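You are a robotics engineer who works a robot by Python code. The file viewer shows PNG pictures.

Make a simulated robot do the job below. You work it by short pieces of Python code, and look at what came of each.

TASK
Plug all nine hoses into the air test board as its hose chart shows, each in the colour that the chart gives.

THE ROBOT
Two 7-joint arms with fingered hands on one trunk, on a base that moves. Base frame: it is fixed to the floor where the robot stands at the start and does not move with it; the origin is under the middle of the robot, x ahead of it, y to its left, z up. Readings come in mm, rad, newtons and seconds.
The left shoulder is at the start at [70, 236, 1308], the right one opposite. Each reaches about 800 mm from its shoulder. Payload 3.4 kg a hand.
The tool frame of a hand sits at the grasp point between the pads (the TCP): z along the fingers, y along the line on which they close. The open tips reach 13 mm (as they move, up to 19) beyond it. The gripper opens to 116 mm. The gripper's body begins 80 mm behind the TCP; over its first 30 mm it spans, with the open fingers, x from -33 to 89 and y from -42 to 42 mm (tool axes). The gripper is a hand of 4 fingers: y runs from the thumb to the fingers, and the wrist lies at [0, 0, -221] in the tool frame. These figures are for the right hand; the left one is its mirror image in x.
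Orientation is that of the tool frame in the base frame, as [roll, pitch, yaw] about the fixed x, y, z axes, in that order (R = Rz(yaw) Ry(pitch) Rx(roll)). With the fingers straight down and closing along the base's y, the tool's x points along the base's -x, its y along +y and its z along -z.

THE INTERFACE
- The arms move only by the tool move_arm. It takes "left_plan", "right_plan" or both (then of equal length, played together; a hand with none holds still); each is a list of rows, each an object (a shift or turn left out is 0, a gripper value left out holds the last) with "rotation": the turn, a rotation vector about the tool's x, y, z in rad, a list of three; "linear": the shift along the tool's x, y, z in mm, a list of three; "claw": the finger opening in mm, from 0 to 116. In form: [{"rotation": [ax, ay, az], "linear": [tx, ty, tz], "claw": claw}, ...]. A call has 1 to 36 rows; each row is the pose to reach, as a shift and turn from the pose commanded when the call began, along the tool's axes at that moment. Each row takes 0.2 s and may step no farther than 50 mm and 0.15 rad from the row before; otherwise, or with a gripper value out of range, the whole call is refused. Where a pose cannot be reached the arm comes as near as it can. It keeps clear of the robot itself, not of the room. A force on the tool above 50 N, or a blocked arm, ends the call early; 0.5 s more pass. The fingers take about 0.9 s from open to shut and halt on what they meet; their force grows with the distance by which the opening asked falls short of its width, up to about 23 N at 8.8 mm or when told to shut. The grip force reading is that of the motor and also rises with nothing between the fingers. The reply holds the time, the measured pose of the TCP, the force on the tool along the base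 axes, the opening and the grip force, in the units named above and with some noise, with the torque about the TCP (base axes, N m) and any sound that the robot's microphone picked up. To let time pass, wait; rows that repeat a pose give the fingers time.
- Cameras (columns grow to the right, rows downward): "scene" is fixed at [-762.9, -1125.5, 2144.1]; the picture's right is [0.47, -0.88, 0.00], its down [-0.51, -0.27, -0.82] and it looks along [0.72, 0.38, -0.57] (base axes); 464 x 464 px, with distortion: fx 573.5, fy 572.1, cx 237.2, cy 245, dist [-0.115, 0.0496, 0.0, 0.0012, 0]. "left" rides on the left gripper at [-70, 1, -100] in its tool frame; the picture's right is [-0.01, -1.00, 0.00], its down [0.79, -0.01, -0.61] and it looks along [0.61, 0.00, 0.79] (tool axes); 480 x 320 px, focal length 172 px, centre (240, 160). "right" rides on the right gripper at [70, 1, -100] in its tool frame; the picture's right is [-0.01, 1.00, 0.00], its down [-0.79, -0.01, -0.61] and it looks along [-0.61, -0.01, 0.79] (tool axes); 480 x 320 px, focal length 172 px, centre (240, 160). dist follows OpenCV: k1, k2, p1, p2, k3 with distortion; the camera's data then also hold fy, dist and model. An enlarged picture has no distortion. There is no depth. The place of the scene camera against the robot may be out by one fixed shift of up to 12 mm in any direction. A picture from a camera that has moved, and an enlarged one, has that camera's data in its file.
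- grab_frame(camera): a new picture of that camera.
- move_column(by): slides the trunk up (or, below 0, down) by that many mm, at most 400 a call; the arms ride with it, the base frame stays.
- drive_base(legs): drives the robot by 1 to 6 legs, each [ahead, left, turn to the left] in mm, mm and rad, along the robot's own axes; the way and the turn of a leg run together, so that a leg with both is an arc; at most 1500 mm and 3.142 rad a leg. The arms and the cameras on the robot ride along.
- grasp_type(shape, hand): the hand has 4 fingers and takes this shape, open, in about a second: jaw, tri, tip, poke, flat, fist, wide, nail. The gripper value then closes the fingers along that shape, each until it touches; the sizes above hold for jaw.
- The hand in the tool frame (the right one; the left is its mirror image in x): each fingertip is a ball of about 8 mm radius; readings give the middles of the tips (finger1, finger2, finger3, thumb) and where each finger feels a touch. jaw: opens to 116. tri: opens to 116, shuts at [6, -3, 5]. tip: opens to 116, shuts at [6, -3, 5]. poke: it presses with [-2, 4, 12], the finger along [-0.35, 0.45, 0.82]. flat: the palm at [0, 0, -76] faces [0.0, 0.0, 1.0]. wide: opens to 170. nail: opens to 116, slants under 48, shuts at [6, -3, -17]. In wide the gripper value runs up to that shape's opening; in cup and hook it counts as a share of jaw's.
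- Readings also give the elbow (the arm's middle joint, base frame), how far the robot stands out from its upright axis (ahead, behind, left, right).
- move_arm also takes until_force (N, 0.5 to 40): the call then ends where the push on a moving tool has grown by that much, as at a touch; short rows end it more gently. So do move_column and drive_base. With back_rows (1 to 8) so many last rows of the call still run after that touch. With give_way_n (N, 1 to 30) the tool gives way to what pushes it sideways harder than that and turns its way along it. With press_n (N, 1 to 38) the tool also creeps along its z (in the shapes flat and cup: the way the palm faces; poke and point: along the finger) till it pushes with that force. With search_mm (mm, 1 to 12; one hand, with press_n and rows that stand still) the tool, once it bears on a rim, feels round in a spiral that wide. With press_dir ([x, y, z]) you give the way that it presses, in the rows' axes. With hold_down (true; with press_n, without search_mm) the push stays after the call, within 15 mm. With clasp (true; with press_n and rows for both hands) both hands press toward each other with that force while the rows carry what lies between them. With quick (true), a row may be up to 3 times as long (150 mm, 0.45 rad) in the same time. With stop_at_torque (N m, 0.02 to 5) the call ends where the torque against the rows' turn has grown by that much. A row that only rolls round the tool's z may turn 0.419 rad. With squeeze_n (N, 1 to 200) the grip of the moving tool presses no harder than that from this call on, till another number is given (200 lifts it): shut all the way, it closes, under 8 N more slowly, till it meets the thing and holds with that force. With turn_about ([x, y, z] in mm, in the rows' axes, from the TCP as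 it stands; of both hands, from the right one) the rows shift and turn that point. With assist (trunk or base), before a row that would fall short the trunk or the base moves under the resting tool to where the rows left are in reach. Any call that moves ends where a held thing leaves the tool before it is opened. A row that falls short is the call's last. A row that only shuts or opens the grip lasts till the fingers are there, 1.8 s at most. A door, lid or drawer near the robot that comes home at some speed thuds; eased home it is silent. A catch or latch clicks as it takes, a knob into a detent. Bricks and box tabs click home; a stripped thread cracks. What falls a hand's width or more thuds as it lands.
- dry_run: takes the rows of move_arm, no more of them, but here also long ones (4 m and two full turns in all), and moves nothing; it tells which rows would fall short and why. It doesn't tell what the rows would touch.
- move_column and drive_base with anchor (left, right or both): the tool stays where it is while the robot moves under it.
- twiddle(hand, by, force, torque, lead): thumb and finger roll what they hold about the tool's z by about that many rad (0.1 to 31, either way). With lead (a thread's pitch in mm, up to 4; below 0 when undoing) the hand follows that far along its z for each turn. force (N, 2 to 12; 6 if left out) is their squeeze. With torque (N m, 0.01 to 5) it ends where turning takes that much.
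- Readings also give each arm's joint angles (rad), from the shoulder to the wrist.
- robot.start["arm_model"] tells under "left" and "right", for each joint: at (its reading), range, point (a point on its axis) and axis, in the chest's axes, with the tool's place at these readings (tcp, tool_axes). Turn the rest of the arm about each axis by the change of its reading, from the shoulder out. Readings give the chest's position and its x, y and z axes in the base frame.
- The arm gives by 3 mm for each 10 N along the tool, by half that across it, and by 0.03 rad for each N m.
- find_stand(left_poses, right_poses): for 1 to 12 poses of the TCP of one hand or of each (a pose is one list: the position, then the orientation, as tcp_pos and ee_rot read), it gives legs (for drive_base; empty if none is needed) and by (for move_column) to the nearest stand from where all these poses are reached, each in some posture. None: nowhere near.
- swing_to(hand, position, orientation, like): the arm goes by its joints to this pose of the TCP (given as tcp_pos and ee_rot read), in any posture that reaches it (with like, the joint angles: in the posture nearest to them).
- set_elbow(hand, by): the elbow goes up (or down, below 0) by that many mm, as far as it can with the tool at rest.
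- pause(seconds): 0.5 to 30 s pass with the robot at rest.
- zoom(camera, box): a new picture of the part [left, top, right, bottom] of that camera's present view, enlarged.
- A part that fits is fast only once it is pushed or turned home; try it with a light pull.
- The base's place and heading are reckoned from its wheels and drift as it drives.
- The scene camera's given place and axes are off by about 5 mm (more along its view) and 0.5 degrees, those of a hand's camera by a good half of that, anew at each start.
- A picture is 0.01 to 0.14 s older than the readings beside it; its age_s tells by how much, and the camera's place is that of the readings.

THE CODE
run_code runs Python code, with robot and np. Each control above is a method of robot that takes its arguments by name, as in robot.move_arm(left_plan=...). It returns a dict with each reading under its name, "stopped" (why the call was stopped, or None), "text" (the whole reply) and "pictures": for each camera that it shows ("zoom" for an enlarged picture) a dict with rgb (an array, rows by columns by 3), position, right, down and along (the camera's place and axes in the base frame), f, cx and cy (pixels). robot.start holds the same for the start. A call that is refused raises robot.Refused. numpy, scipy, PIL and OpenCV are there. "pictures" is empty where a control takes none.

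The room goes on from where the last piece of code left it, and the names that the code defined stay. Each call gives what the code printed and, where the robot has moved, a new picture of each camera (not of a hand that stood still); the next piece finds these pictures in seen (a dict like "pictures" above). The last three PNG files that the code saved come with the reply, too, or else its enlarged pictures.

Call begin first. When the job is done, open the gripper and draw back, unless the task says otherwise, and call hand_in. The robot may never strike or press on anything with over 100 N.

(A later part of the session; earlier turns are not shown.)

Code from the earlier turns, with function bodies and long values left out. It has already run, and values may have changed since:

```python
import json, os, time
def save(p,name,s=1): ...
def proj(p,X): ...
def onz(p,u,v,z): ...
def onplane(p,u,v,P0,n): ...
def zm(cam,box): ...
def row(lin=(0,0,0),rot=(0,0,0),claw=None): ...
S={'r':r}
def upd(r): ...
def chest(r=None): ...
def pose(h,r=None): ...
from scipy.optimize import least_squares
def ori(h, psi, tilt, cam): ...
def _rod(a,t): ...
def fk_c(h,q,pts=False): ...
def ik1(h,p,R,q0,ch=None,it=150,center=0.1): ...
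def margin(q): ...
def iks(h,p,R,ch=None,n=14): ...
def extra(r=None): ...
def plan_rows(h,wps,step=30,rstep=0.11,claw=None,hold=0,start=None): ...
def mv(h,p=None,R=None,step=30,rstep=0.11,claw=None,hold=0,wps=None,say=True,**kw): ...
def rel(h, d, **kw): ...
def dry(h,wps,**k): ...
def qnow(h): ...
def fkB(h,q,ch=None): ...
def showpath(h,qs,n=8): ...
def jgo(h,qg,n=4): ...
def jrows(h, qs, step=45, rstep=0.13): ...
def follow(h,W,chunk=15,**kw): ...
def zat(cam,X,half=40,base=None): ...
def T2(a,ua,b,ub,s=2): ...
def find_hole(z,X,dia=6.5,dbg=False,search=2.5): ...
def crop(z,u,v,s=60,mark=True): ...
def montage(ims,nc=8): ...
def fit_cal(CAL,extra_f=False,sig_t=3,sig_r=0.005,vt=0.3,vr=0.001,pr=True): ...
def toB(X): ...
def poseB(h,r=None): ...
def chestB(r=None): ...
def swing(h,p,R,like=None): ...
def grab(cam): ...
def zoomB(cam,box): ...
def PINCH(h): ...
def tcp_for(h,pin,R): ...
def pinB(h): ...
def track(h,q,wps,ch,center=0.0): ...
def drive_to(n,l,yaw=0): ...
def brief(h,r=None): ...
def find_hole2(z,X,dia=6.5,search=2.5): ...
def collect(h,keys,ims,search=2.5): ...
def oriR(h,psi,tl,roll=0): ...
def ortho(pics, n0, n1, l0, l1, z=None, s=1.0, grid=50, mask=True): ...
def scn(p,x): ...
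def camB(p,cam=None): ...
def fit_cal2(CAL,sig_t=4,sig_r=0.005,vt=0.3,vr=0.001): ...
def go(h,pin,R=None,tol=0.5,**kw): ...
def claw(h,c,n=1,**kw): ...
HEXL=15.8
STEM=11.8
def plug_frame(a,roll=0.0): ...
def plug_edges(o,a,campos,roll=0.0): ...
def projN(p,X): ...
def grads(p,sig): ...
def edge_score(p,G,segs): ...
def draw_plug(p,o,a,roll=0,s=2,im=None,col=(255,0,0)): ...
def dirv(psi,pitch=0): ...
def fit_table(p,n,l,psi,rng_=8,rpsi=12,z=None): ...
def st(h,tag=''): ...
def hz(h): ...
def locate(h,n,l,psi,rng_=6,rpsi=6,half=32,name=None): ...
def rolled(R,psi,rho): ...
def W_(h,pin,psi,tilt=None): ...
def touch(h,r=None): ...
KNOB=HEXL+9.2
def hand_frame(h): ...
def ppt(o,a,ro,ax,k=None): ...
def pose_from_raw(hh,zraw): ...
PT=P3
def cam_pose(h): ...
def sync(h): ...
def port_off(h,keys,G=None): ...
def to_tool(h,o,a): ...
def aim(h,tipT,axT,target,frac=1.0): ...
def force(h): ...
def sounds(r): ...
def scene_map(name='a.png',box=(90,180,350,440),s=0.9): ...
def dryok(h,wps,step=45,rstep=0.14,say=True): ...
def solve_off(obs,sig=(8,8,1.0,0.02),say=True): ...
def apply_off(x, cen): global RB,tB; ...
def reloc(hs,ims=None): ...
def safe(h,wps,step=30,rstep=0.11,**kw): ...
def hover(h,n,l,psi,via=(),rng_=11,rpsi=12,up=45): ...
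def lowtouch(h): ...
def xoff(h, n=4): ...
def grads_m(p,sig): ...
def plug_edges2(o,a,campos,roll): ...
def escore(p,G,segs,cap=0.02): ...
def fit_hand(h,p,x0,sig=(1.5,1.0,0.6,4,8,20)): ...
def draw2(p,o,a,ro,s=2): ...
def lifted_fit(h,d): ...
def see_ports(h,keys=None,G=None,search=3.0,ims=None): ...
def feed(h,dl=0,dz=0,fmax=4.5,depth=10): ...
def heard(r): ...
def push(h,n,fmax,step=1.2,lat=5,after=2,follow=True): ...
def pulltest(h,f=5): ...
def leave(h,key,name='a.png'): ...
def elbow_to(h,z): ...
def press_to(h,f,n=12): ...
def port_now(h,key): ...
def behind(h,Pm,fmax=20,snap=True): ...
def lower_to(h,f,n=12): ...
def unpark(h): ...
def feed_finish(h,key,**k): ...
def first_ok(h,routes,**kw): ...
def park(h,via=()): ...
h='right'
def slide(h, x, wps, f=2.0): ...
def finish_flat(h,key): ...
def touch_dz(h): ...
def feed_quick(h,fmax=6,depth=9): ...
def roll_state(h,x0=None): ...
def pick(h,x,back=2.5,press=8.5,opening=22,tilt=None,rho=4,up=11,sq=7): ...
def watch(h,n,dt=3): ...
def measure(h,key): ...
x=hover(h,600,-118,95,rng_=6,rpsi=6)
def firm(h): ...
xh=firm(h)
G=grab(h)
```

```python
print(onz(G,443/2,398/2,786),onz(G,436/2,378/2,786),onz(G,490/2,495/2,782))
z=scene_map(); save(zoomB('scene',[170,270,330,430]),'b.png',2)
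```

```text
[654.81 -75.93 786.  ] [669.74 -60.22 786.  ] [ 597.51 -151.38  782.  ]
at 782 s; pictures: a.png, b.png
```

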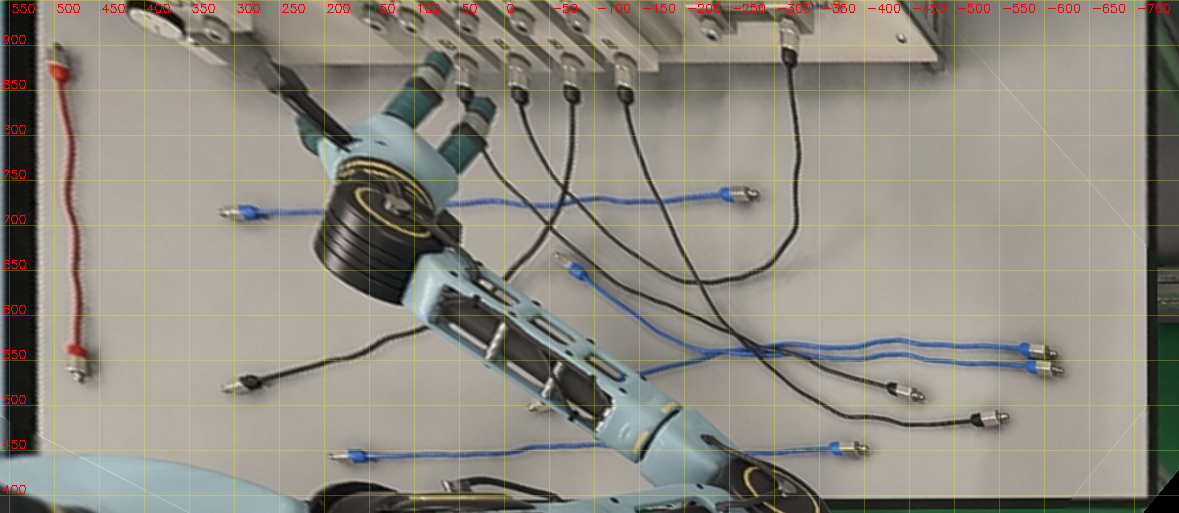

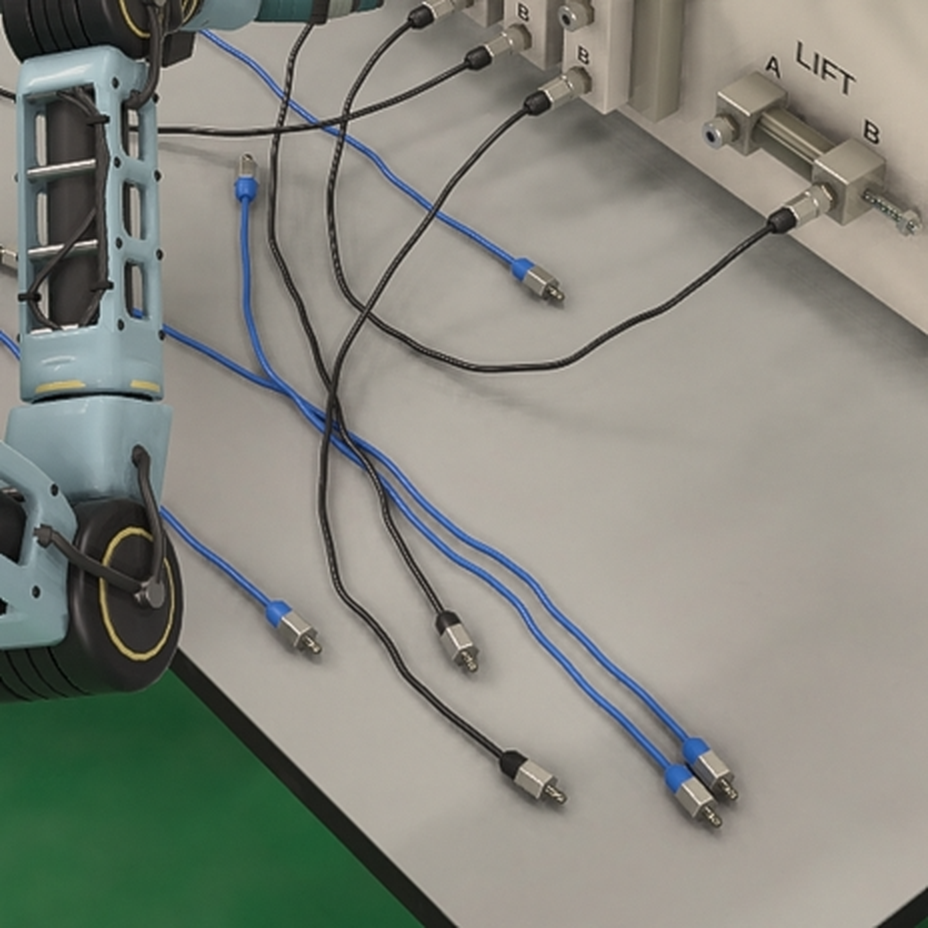

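```python
x=hover(h,654,-77,48,rng_=6,rpsi=12,up=55)
```

```text
right t 783.6 stop None pin [644.7 -87.6 841.2] z [ 0.65  0.72 -0.24] F [ 0.4 -0.9 -0.1] gap 29.0 grip 0.1 q [ 0.46  0.44 -0.95  1.61  0.54 -0.22  1.66] el [ 289. -462.  947.]
plug [653.6  -77.39  50.41] score 0.337
at 784 s; pictures: scene, right, a.png
```

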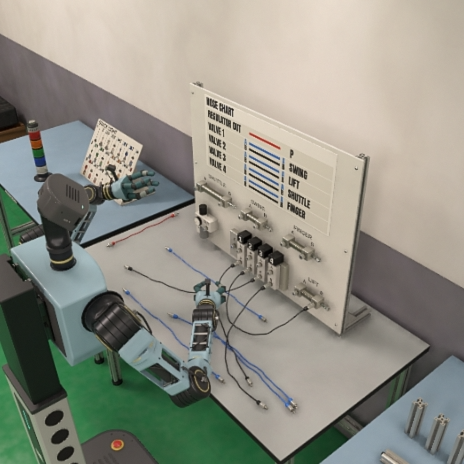

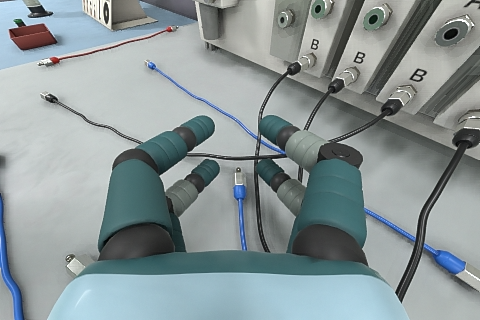

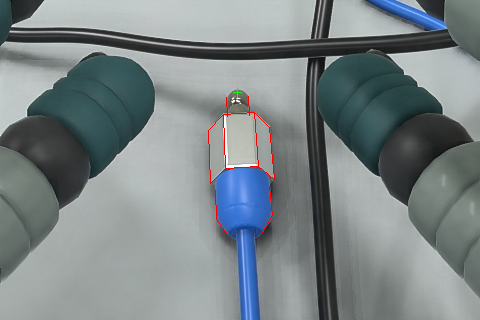

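```python
x=slide(h,x,[(625,-62,62),(585,-50,78)])
```

```text
on t 792.1 pin [652.5 -76.1 793.1] F [-0.2  0.   2.8] gap 7.2 grip 0.0 tips [-18.7, 13.5, 4.4] [-18.1, -11.8, 5.4] right_touch: [-, [-21.9, 7.0, 6.0], [-21.7, -7.1, 5.5], -] 
slid t 795.7 pin [585.  -52.2 792.3] F [ 1.5 -0.6  3.8] gap 7.3 grip 0.0 tips [-18.7, 13.5, 4.4] [-18.3, -10.8, 4.3] right_touch: [-, [-22.2, 7.6, 6.4], [-22.2, -5.8, 5.0], -] 
plug [582.91 -50.7   78.36] score 0.319
at 798 s; pictures: scene, right, a.png
```

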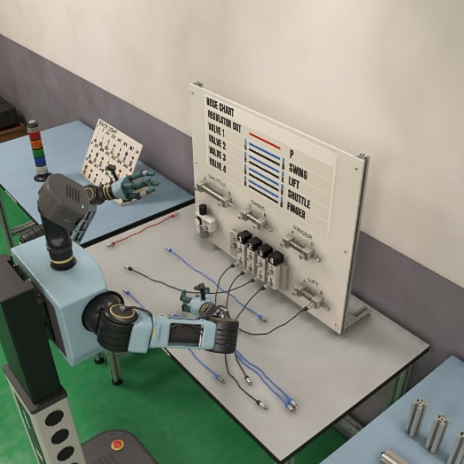

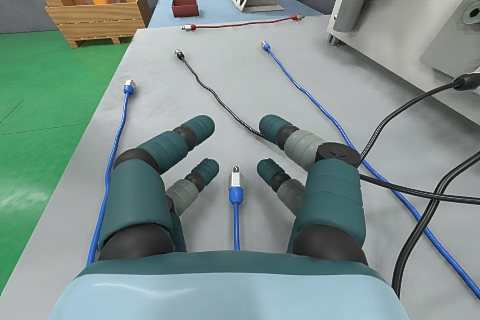

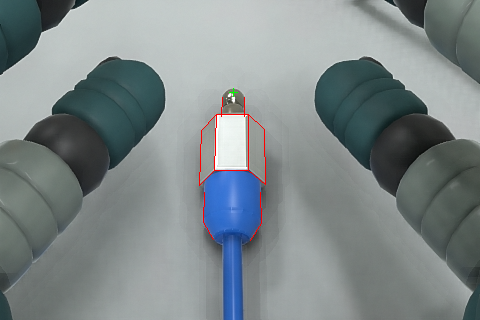

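```python
brief(h); xh=pick(h,x,rho=4,back=3.5)
```

```text
right t 798.2 stop None pin [587.1 -49.8 821.3] z [ 0.19  0.95 -0.25] F [0.1 0.2 0.4] gap 29.0 grip 0.0 q [ 1.23  0.45 -1.99  1.37  0.6   0.45  2.19] el [ 398. -463. 1073.]
refit [581.59 -50.36  78.41] 0.344
down t 805.0 pin [584.  -53.4 787.8] F [0.7 0.6 8. ] gap 22.7 grip 0.0 tips [-19.6, 18.9, 5.8] [-19.4, -18.6, 3.3] right_touch: [-, [-23.9, 20.0, 11.8], -, -] 
closed t 806.3 pin [583.9 -54.3 786.8] F [ 2.5 -0.3  8.2] gap 11.6 grip 7.3 tips [-19.2, 15.7, 4.7] [-19.5, -11.7, 3.7] right_touch: [-, [-22.4, 13.7, 9.4], [-19.7, -6.2, 4.3], -] 
offset -0.5750000000000028
 t 811.7 pin [583.7 -52.2 793.9] F [-0.4  0.2 -0.2] gap 7.4 grip 6.8 tips [-19.2, 13.2, 5.3] [-19.1, -13.2, 4.8] right_touch: [-, [-17.9, 7.0, 4.7], [-19.5, -7.4, 4.9], -] 
   in hand [  1.37   0.06   1.01  -0.85  -2.26 -24.31]
at 812 s; pictures: scene, right, a.png
```

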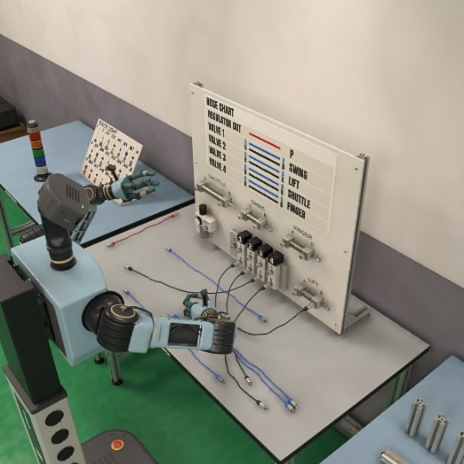

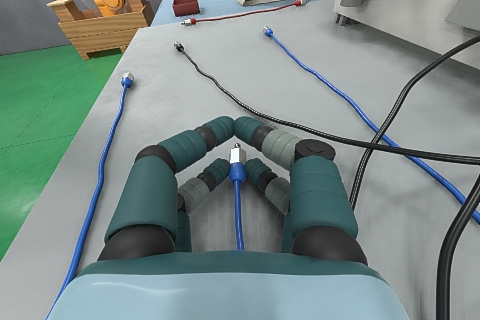

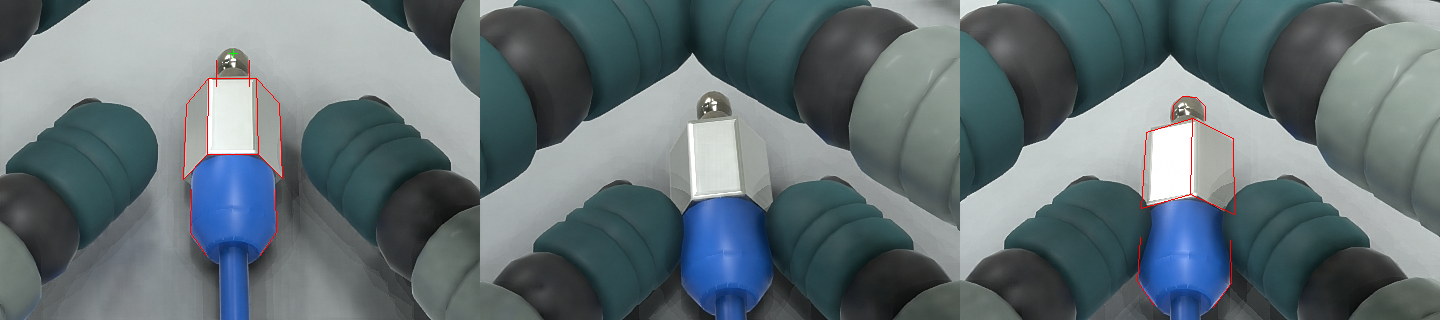

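```python
def carry(h,wps,step=18,rstep=0.08,lim=2.6):
    if not dryok(h,wps): raise RuntimeError('not reachable')
    ims=[]; ok=True
    for w in wps:
        r=mv(h,*w,step=step,rstep=rstep,hold=2,say=False,until_force=None) if False else mv(h,*w,step=step,rstep=rstep,hold=2,say=False)
        d=touch_dz(h); a,b=lowtouch(h); print('  at',np.round(pinB(h)),'F',np.round(force(h),1),'dz',d,a,b,heard(r),r['stopped'] or ''); ims.append(grab(h)['rgb'][60:260,120:360])
        if d is None or abs(d)>lim or r['stopped'] or np.linalg.norm(force(h))>3: ok=False; break
    save(montage(ims,6),'c.png'); return ok
key='4A'; P=PT[key]
if carry(h,[W_(h,[586,-55,850],78),W_(h,[610,-90,900],62),W_(h,[655,-150,925],40),W_(h,[705,-190,920],17),W_(h,P-[76,0,0],0)]): measure(h,key)
```

```text
at [587. -56. 852.] F [-0.3 -0.   0.3] dz -0.7000000000000028 [-18.8, 7.5, 4.7] [-20.6, -7.3, 5.3] [] 
  at [611. -92. 898.] F [-0.1 -0.2 -0.1] dz 0.3500000000000014 [-17.5, 6.6, 4.4] [-19.8, -7.5, 5.4] [] 
  at [ 652. -147.  926.] F [ 0.5 -0.9  0.5] dz 0.6999999999999993 [-17.5, 6.7, 4.3] [-19.1, -6.4, 5.3] [] 
  at [ 706. -192.  919.] F [ 0.7 -0.6 -0.3] dz 0.9499999999999993 [-17.6, 6.3, 4.9] [-18.5, -7.5, 5.5] [] 
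  at [ 735. -198.  913.] F [ 0.2 -0.  -0.2] dz 0.5 [-18.0, 7.5, 4.9] [-19.0, -6.8, 5.2] [] 
 t 820.9 pin [ 735.2 -197.9  913.5] F [ 0.1  0.3 -0. ] gap 7.4 grip 7.0 tips [-19.2, 13.2, 5.3] [-19.1, -13.2, 4.8] right_touch: [-, [-17.9, 7.4, 5.1], [-19.0, -7.3, 4.4], -] 
ports ['P', '1A', '2A', '3A', '4A', 'LiA'] off [ 0.07 -0.27  0.12] yaw mrad 0.6 sd [0.15 0.11 0.11] 1.0 max px 0.7
in hand [  1.69  -0.05   1.12  -0.5    5.42 -25.21] 0.621
tip-port [-47.8   -1.65   5.  ] axis [ 1.   -0.01  0.1 ]
at 821 s; pictures: scene, right, c.png, a.png
```

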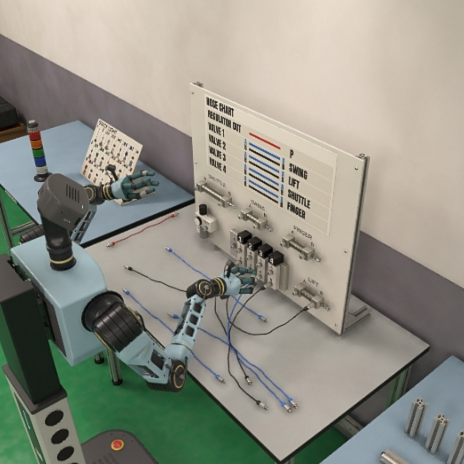

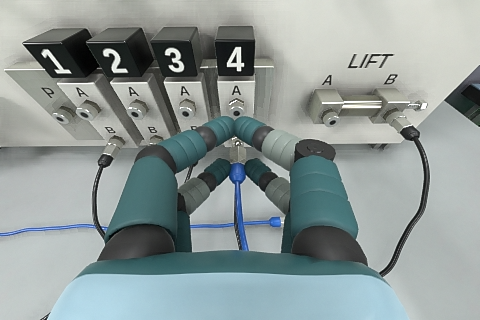

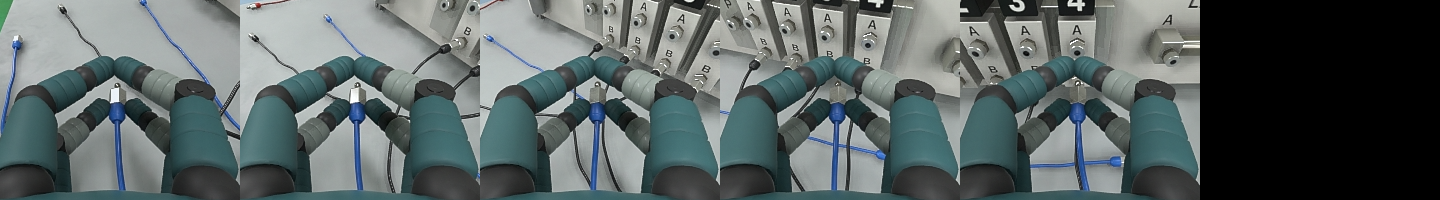

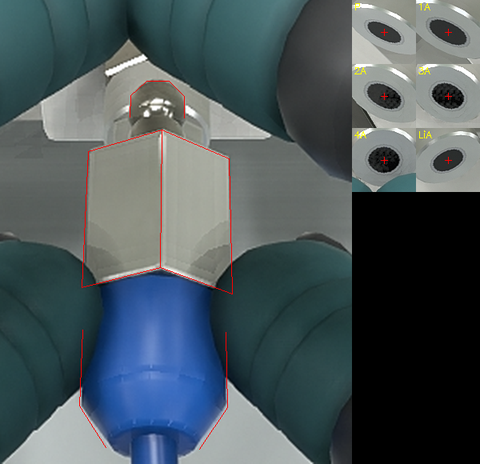

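```python
feed_finish(h,key)
```

```text
before [-4.39  1.36 -1.01]
after [-1.54  1.29 -0.8 ] F [-2.36 -0.35  0.06] [] True
at 827 s; pictures: scene, right, a.png
```

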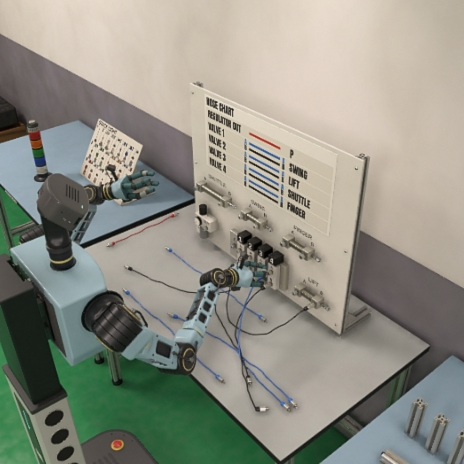

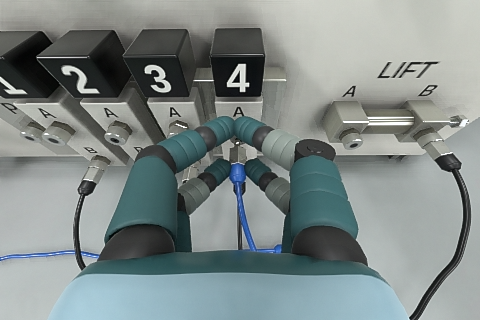

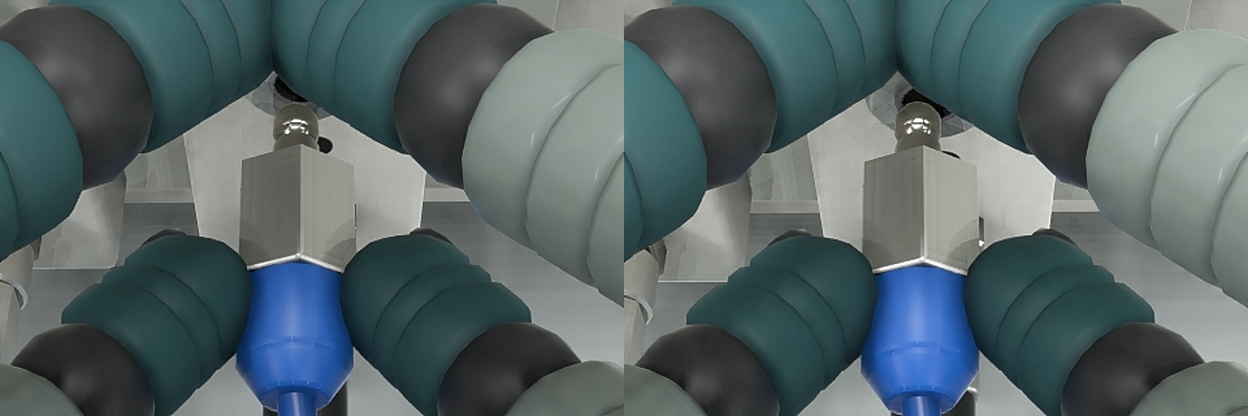

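```python
rel(h,[-3,0,0],hold=2,say=False); upd(robot.pause(seconds=0.5)); st(h)
def scene_port(key,name='b.png',s=7):
    Zs_=zat('scene',PT[key],39); u,v=proj(Zs_,PT[key]); u,v=int(u),int(v); save(Zs_['rgb'][v-40:v+50,u-70:u+40],name,s); return Zs_,(u-70,v-40)
Zs_,org=scene_port(key)
measure(h,key)
```

```text
t 827.8 pin [ 780.  -195.7  910.9] F [ 0.2  0.1 -0.5] gap 7.3 grip 7.2 tips [-19.4, 13.1, 5.1] [-18.9, -12.9, 3.8] right_touch: [-, [-18.4, 6.6, 3.9], [-19.3, -6.7, 5.2], -] 
 t 828.3 pin [ 780.  -195.7  910.9] F [-0.2 -0.3 -0.1] gap 7.3 grip 7.0 tips [-19.4, 13.1, 5.1] [-18.9, -12.9, 3.8] right_touch: [-, [-18.5, 6.7, 4.7], [-19.0, -6.8, 5.5], -] 
ports ['2A', 'LiA'] off [ 0.05 -1.56  0.13] yaw mrad 0.2 sd [0.15 0.13 0.14] 1.3 max px 0.0
in hand [  1.9   -0.14   1.05   0.01   4.94 -25.54] 0.589
tip-port [-2.65  1.2  -1.36] axis [ 1.  0. -0.]
at 828 s; pictures: scene, b.png, a.png
```

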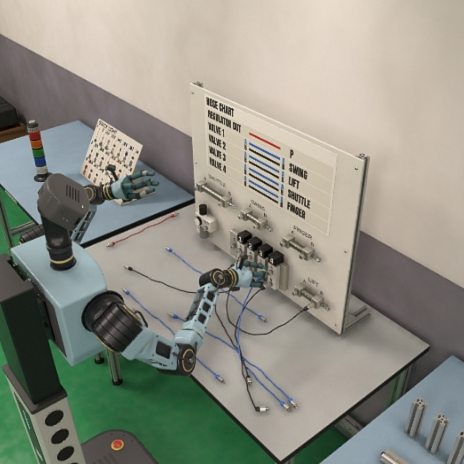

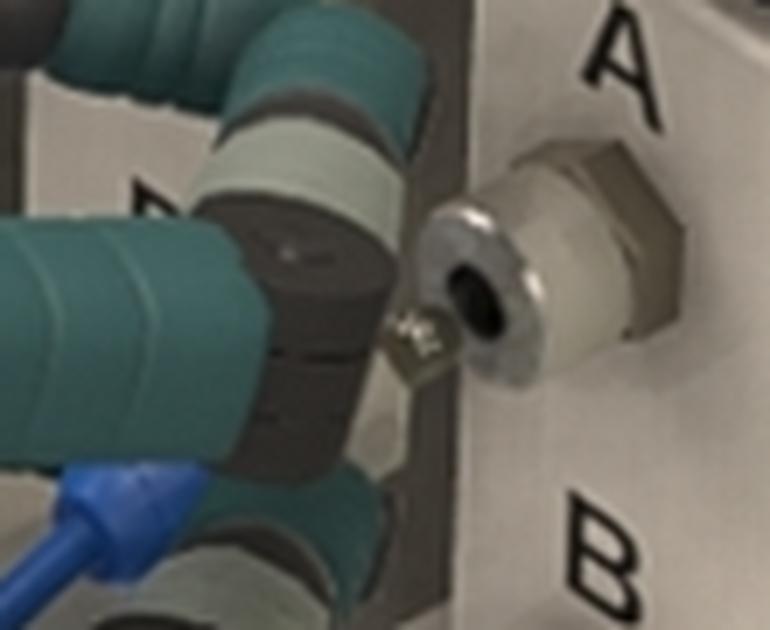

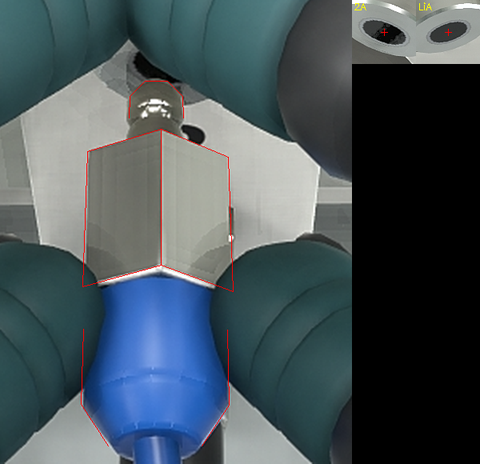

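```python
def scene_knob(h,key,Zs_,org,knob,hole,s=7):
    # offset of the tip from the hole, by the hand camera's ray and the scene camera
    p,R=poseB(h); K=p+R@S['tipT']-R@S['axT']*(HEXL+STEM-KNOB); cam=S['Z']['position']; d=(K-cam)/np.linalg.norm(K-cam)
    duv=(np.array(knob)-np.array(hole))/s
    f=lambda t: projN(Zs_,PT[key]+(K+d*t[0]-S['P']))-projN(Zs_,PT[key])-duv
    r_=least_squares(f,[0.]); t=r_.x[0]; print('along ray',round(t,2),'res px',r_.fun,'tip-port',p+R@S['tipT']+d*t-S['P']); return d*t
dv=scene_knob(h,key,Zs_,org,(420,342),(477,300))
```

```text
along ray 1.04 res px [ 0.81 -1.  ] tip-port [-1.99  1.22 -2.16]
at 828 s; pictures: none, as the robot has not moved
```

```python
def advance(h,fmax=4.5,depth=10):
    P=S['P']; tipT=S['tipT']; ims=[hz(h)['rgb']]
    r=rel(h,[3+depth,0,0],step=0.8,until_force=fmax,say=False)
    upd(robot.pause(seconds=0.5)); p,R=sync(h); d=p+R@tipT-P; print('after',d,'F',force(h),heard(r),bool(r['stopped']))
    ims.append(hz(h)['rgb']); save(np.hstack(ims),'a.png',1.0); return d
def remeasure_port(h,key):
    upd(robot.pause(seconds=0.5)); p,R=sync(h); obs=see_ports(h)
    if obs:
        x,cen,tf=solve_off(obs,sig=(1.5,3,1,0.004),say=False); S['P']=tf(x,PT[key])
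    e=p+R@S['tipT']-S['P']; print('stand-off',e,[o[0] for o in obs]); return e
def feed(h,key,dl=0,dz=0,fmax=4.5,depth=10):
    P=S['P']; tipT,axT=S['tipT'],S['axT']
    p1,R1=aim(h,tipT,axT,P-[22,0,0]); p2,_=aim(h,tipT,axT,P-[4,0,0])
    mv(h,wps=[(p1,R1),(p2,R1)],step=8,rstep=0.05,hold=2,say=False,until_force=6)
    if S['r']['stopped']: print('stopped early',S['r']['stopped']); st(h); return None
    e=remeasure_port(h,key); c=np.array([0,dl-e[1],dz-e[2]])
    if np.linalg.norm(c)>0.5: rel(h,np.clip(c,-3,3),hold=2,say=False)
    return advance(h,fmax,depth)
def feed_finish(h,key,**k):
    dd=feed(h,key,**k)
    if dd is not None and dd[0]>3.0 and abs(S['xh2'][5])>18:
        os.replace('a.png','b.png'); return finish_flat(h,key)
rel(h,[0,-1.2,2.0],hold=2,say=False); dd=advance(h)
if dd[0]>3: os.replace('a.png','b.png'); finish_flat(h,key)
```

```text
after [3.45 2.1  0.58] F [-1.85 -0.38 -0.3 ] [] True
sq t 837.7 pin [ 784.8 -196.9  912.5] F [-1.2 -0.1 -0.1] gap 8.1 grip 23.2 tips [-19.1, 12.0, 4.9] [-18.8, -11.4, 3.4] right_touch: [-, [-18.0, 7.1, 3.6], [-19.4, -7.5, 5.6], -] 
-3.0/0.2/-0.4 | -4.1/-0.1/-0.7 | -6.3/0.1/-0.6 | -7.4/-0.4/-0.4 | -9.2/-0.6/-0.1 | -10.2/0.2/0.2 | -12.2/-0.2/0.1 | -12.5/-0.0/0.3 | -11.1/-1.0/0.3 ['heard: snap'] | -10.6/-0.7/0.1 | -12.3/0.1/0.9
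 t 845.4 pin [ 795.1 -197.6  913.9] F [-12.3   0.1   0.9] gap 8.0 grip 23.1 tips [-18.5, 10.5, 4.0] [-18.8, -11.4, 3.4] right_touch: [-, [-18.0, 6.4, 4.1], [-19.0, -7.0, 4.5], -] 
pull [np.float64(-8.5), np.float64(-2.3), np.float64(2.0), np.float64(4.8), np.float64(5.9)]
press [0.9, -3.6, -6.5, -10.9, -13.3]
DONE ['1B', '2B', '3B', '4A', '4B', 'LiB']
at 857 s; pictures: scene, right, b.png, a.png
```

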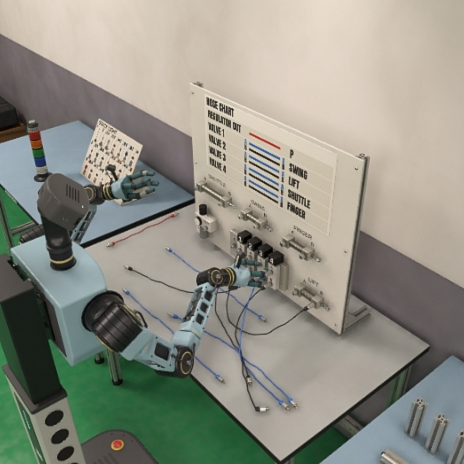

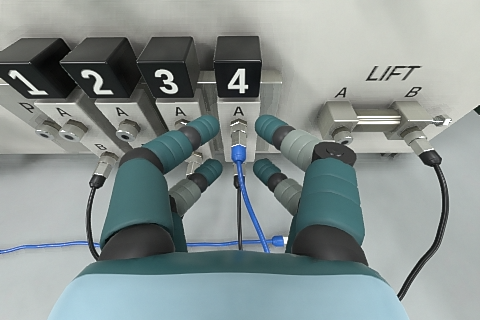

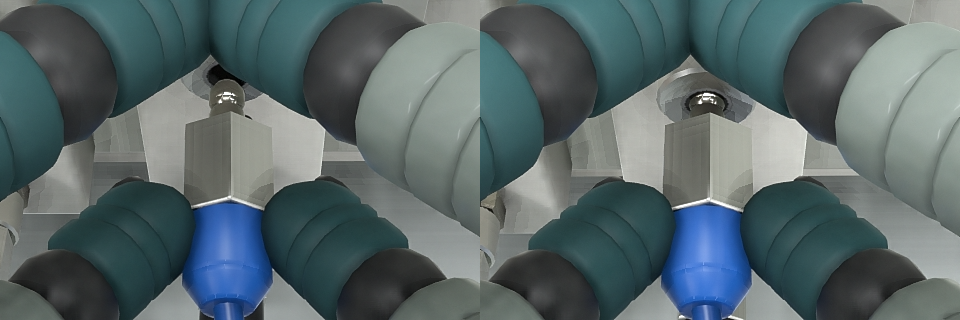

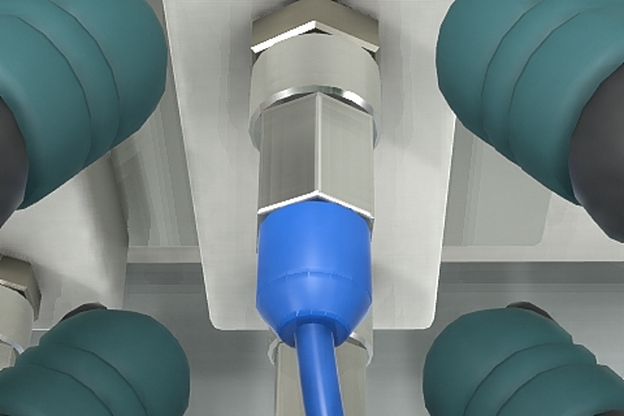

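```python
safe(h,[W_(h,[735,-200,955],3),W_(h,[640,-170,1020],25,65)],claw=116,hold=1); elbow_to(h,940)
safe(h,[W_(h,[600,-30,1040],60,85)],hold=1); elbow_to(h,940)
z=scene_map(); save(zoomB('scene',[160,270,330,440]),'b.png',2)
```

```text
right t 859.2 stop None pin [ 640.8 -170.8 1020.8] z [ 0.82  0.38 -0.42] F [ 0.2 -0.2  0.1] gap 116.1 grip 0.1 q [ 0.48  0.29 -0.55  2.15  0.22 -1.27  1.93] el [ 303. -429.  948.]
right t 861.2 stop None pin [ 600.2  -31.7 1042.5] z [ 0.5   0.86 -0.09] F [ 0.1 -0.7 -0.3] gap 116.1 grip 0.0 q [ 0.54  0.34 -0.74  1.96  0.84 -0.59  1.44] el [ 311. -439.  954.]
at 861 s; pictures: scene, right, a.png, b.png
```

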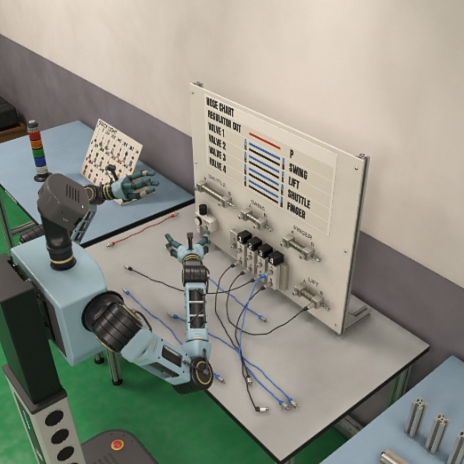

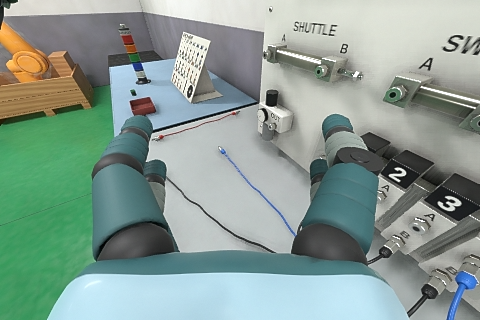

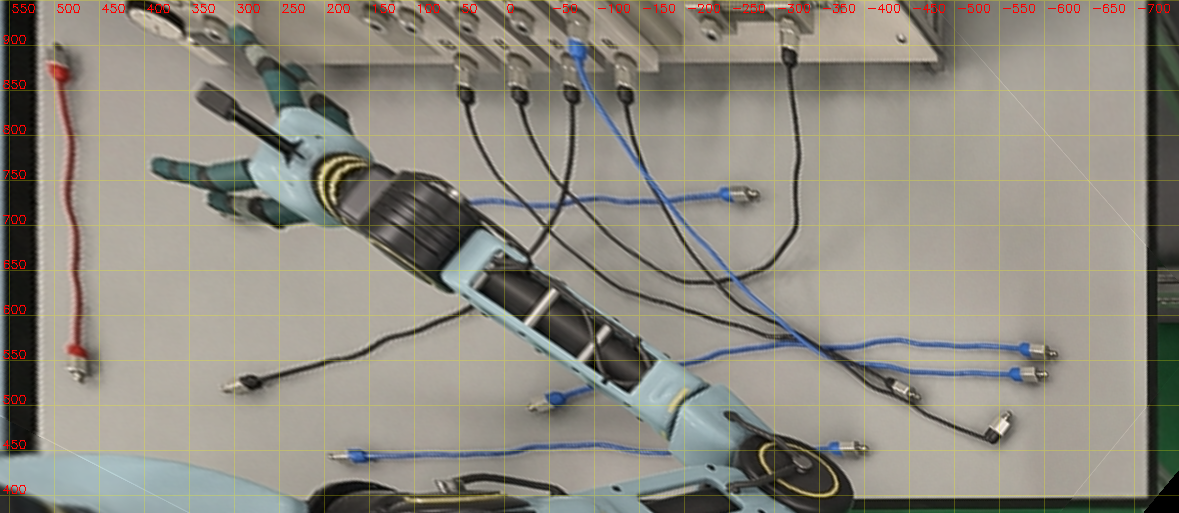

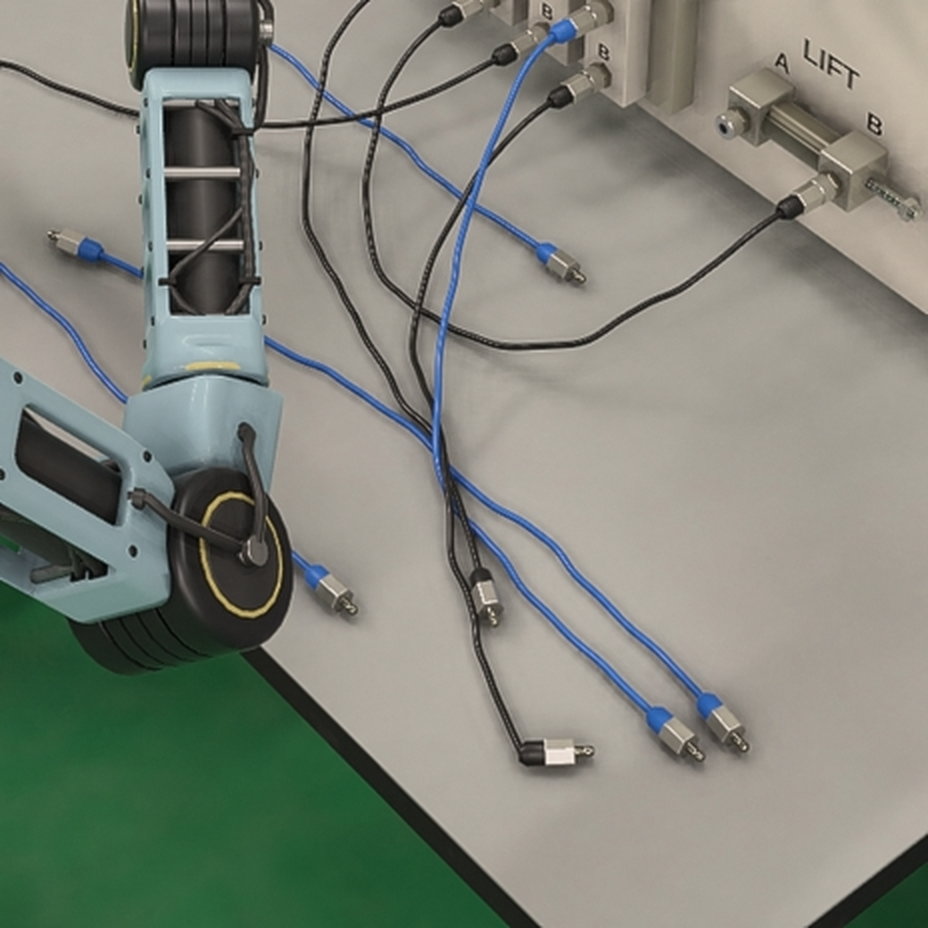

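```python
drive_to(90,-50); safe(h,[W_(h,[600,-20,950],55)],claw=40,hold=1); elbow_to(h,935); reloc([h])
x=hover(h,506,-52,110,via=[W_(h,[540,-50,900],85)],rng_=8,rpsi=6)
```

```text
chest [  90.8   -50.69 1170.6 ] yaw 0.308793758321735 None
right t 864.5 stop None pin [598.8 -19.1 949.3] z [ 0.56  0.79 -0.24] F [0.2 0.4 0.2] gap 41.8 grip 3.2 q [ 0.37  0.54 -0.71  2.01  0.84 -0.56  1.41] el [ 270. -411.  953.]
right t 865.2 stop None pin [598.3 -19.7 950.2] z [ 0.56  0.8  -0.24] F [-0.2  0.1  0.4] gap 39.9 grip 0.1 q [ 0.31  0.48 -0.64  2.01  0.87 -0.62  1.31] el [ 260. -396.  940.]
ports ['P', '1A', '2A'] off [-1.45 -2.48  0.67] yaw mrad -2.4 sd [0.86 0.18 0.53] 4.7 max px 0.6
right t 868.1 stop None pin [511.1 -67.1 832.2] z [-0.34  0.91 -0.24] F [ 0.4 -0.2 -0.7] gap 29.2 grip 0.0 q [ 0.52  0.45 -0.73  1.27  2.02 -1.43 -0.09] el [ 309. -390.  960.]
plug [508.01 -47.57 110.33] score 0.319
at 869 s; pictures: scene, right, left, a.png
```

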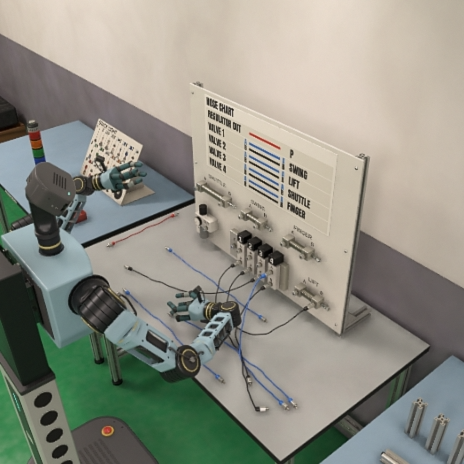

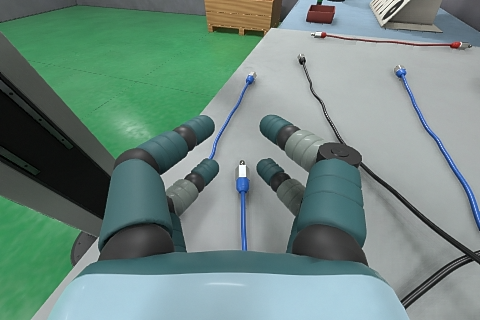

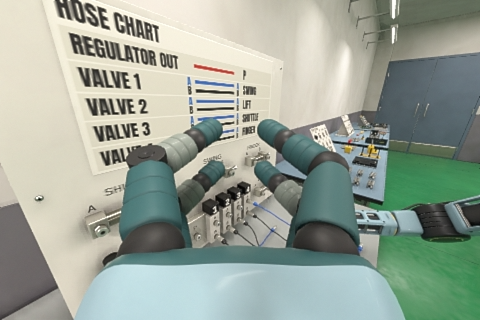

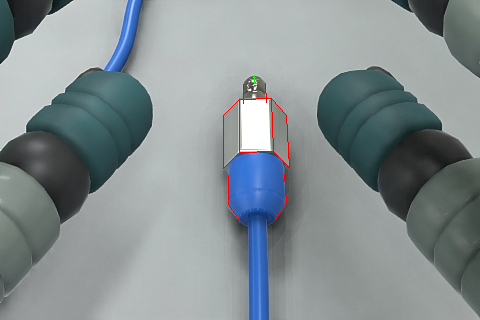

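```python
def flat_ok(xh): return xh is not None and abs(xh[5])>19 and abs(xh[2]-0.8)<2
xh=pick(h,x,rho=4,back=3.5)
key='2A'; P=PT[key]
if flat_ok(xh):
    os.replace('a.png','b.png')
    if carry(h,[W_(h,[510,-52,850],108),W_(h,[570,-60,915],80),W_(h,[645,-70,935],48),W_(h,[705,-82,922],20),W_(h,P-[76,0,0],0)]): measure(h,key)
```

```text
refit [507.85 -48.99 110.48] 0.331
down t 873.9 pin [511.7 -49.5 787.9] F [ 1.1 -0.6  7.9] gap 22.2 grip 0.1 tips [-18.3, 18.6, 4.5] [-19.1, -19.1, 4.8] right_touch: [-, [-24.0, 20.2, 12.0], -, -] 
closed t 875.1 pin [511.5 -50.1 788.8] F [2.1 0.1 7.2] gap 9.9 grip 0.2 tips [-18.4, 18.0, 5.0] [-19.5, -11.9, 3.6] right_touch: [-, [-21.7, 15.6, 10.1], [-19.9, -6.0, 4.9], -] 
offset -0.7124999999999986
 t 880.5 pin [508.5 -50.3 795.3] F [-0.1  0.1 -0.2] gap 8.5 grip 7.0 tips [-19.0, 13.4, 5.0] [-19.0, -13.1, 5.8] right_touch: [-, [-18.0, 6.8, 5.0], [-19.4, -8.0, 5.1], -] 
   in hand [  0.17   0.2    1.    -0.27   0.63 -24.91]
  at [513. -50. 849.] F [ 0.1 -0.3  0.1] dz -0.1999999999999993 [-18.5, 6.6, 4.8] [-19.9, -7.8, 5.0] [] 
  at [569. -60. 916.] F [ 0.4 -0.4  0.1] dz 0.0 [-17.8, 7.7, 3.6] [-20.2, -6.4, 5.2] [] 
  at [647. -70. 935.] F [ 1.3 -0.9  0.2] dz -0.05000000000000071 [-18.3, 6.8, 4.0] [-19.8, -6.4, 5.5] [] 
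  at [704. -83. 922.] F [ 0.8 -0.3  0.1] dz 0.3999999999999986 [-17.5, 7.1, 3.9] [-19.7, -7.0, 5.1] [] 
  at [735. -83. 911.] F [-0.1 -0.1 -0.4] dz 0.5 [-18.1, 7.1, 3.4] [-18.9, -6.8, 4.5] [] 
 t 891.2 pin [735.  -82.6 911. ] F [-0.3  0.1 -0. ] gap 8.6 grip 7.0 tips [-19.6, 12.2, 3.9] [-19.2, -12.6, 4.4] right_touch: [-, [-18.4, 7.3, 3.5], [-18.8, -7.9, 5.1], -] 
ports ['P', '1A', '2A', '3A', 'LiA'] off [0.49 1.98 0.56] yaw mrad 3.0 sd [0.16 0.09 0.12] 1.1 max px 0.6
in hand [  0.42   0.08   0.9    1.63  12.59 -27.74] 0.603
tip-port [-50.38   0.14   4.52] axis [0.98 0.03 0.21]
at 891 s; pictures: scene, right, b.png, c.png, a.png
```

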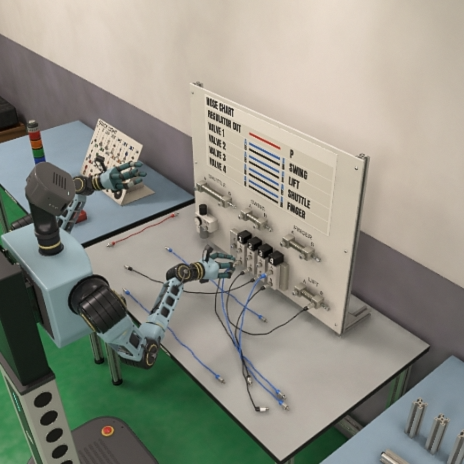

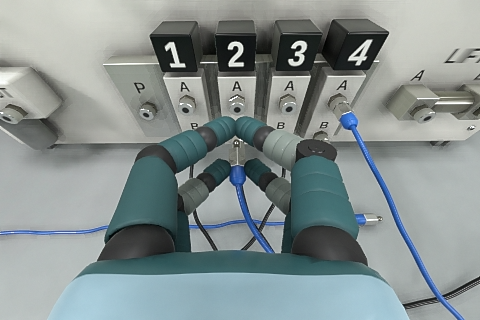

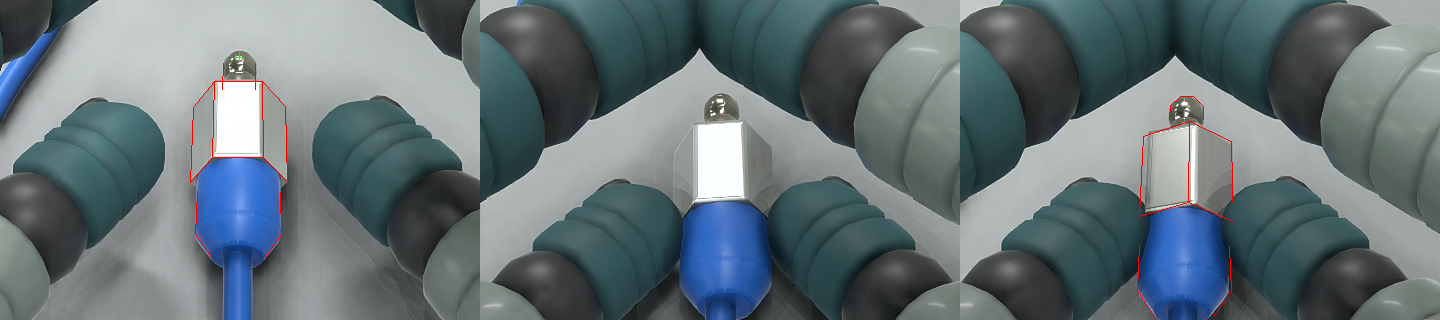

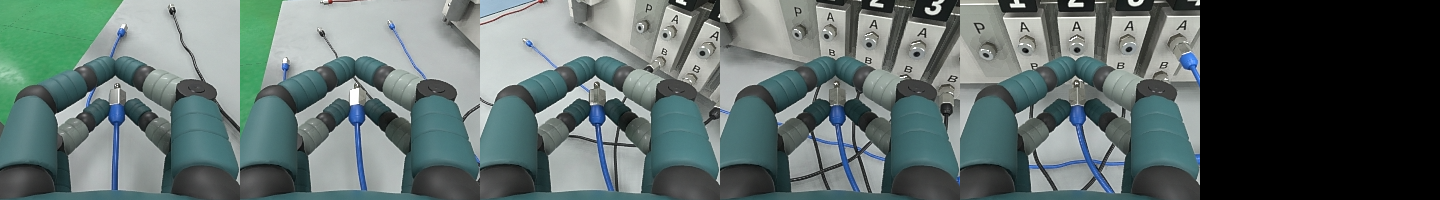

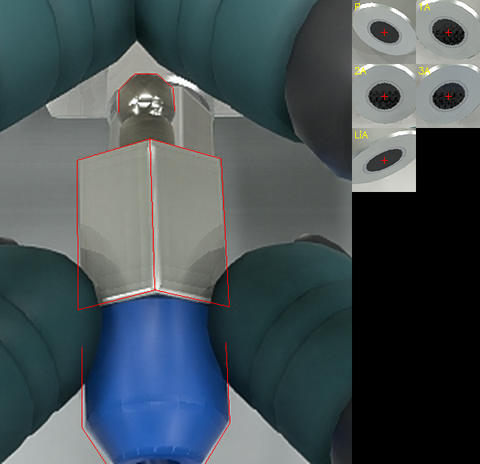

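```python
def refit_plug(h):
    Z=hz(h); x0=S['xh2'].copy(); r0=x0[5]; x0[5]=0
    xh,s_,(o,a,ro)=fit_hand(h,Z,x0,(0.7,0.6,0.4,3,4,30)); print('refit',xh,round(s_,3))
    if s_>0.42: S['tipT'],S['axT']=to_tool(h,o,a); S['xh2']=xh; S['Z']=Z
    return draw2(Z,o,a,ro,1)
def feed(h,key,dl=0,dz=0.3,fmax=4.5,depth=10):
    P=S['P']; tipT,axT=S['tipT'],S['axT']
    p1,R1=aim(h,tipT,axT,P-[22,0,0]); p2,_=aim(h,tipT,axT,P-[4.5,0,0])
    mv(h,wps=[(p1,R1),(p2,R1)],step=8,rstep=0.05,hold=2,say=False,until_force=6)
    if S['r']['stopped']: print('stopped early',S['r']['stopped']); st(h); return None
    upd(robot.pause(seconds=0.5)); sync(h)
    if touch_dz(h) is None: print('NO TOUCH'); return None
    save(refit_plug(h),'c.png')
    e=remeasure_port(h,key); c=np.array([0,dl-e[1],dz-e[2]])
    if np.linalg.norm(c)>0.5: rel(h,np.clip(c,-3,3),hold=2,say=False)
    return advance(h,fmax,depth)
feed_finish(h,key)
```

```text
refit [  0.84  -0.04   0.87   2.92  14.41 -26.98] 0.579
stand-off [-4.03 -0.22  2.1 ] ['P']
after [ 0.74 -0.09 -0.03] F [-1.85 -0.12 -0.9 ] [] True
at 903 s; pictures: scene, right, c.png, a.png
```

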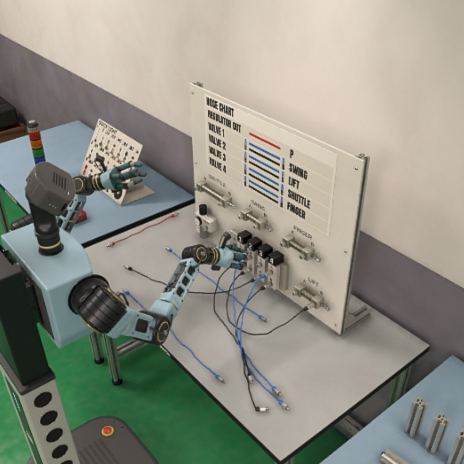

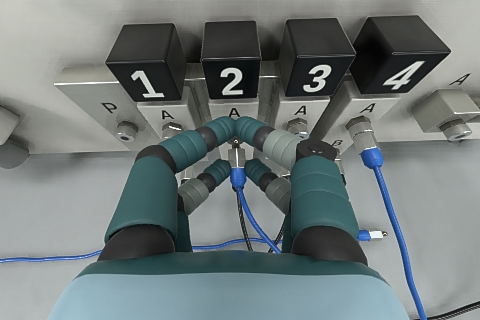

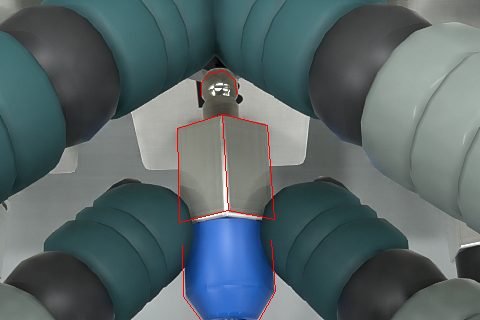

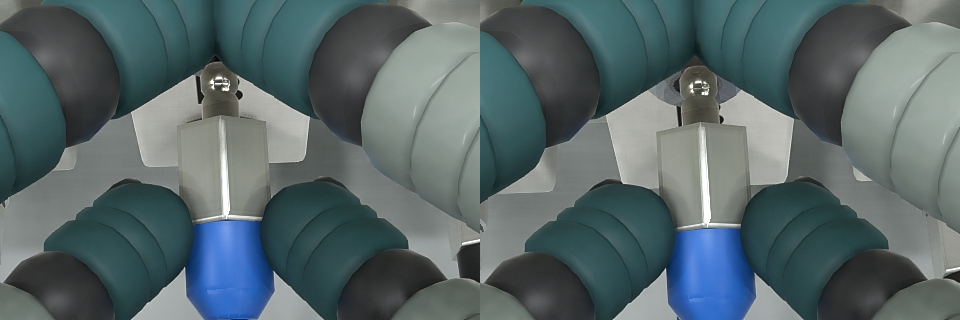

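```python
rel(h,[-3,0,0],hold=2,say=False); upd(robot.pause(seconds=0.5)); st(h); sync(h)
Z=hz(h); x0=S['xh2'].copy(); x0[4]=22; x0[5]=0; x0[0]=0
xh,s_,(o,a,ro)=fit_hand(h,Z,x0,(1.2,0.6,0.6,3,7,30)); print(xh,s_,a); S['tipT'],S['axT']=to_tool(h,o,a); S['xh2']=xh; S['Z']=Z
save(draw2(Z,o,a,ro,2),'a.png'); e=remeasure_port(h,key)
Zs_,org=scene_port(key); save(zat('scene',[690,-150,860],60),'c.png',2)
```

```text
t 907.2 pin [784.7 -83.2 911.3] F [ 0.4 -0.  -0.3] gap 8.6 grip 7.2 tips [-19.6, 12.2, 3.9] [-19.2, -12.6, 4.4] right_touch: [-, [-19.4, 7.6, 3.7], [-18.5, -6.7, 3.6], -] 
[-1.12 -0.34  0.54  3.19 17.68 27.  ] 0.49538522377337296 [0.99 0.02 0.1 ]
stand-off [-2.97 -1.12  1.36] ['P']
at 908 s; pictures: scene, a.png, b.png, c.png
```

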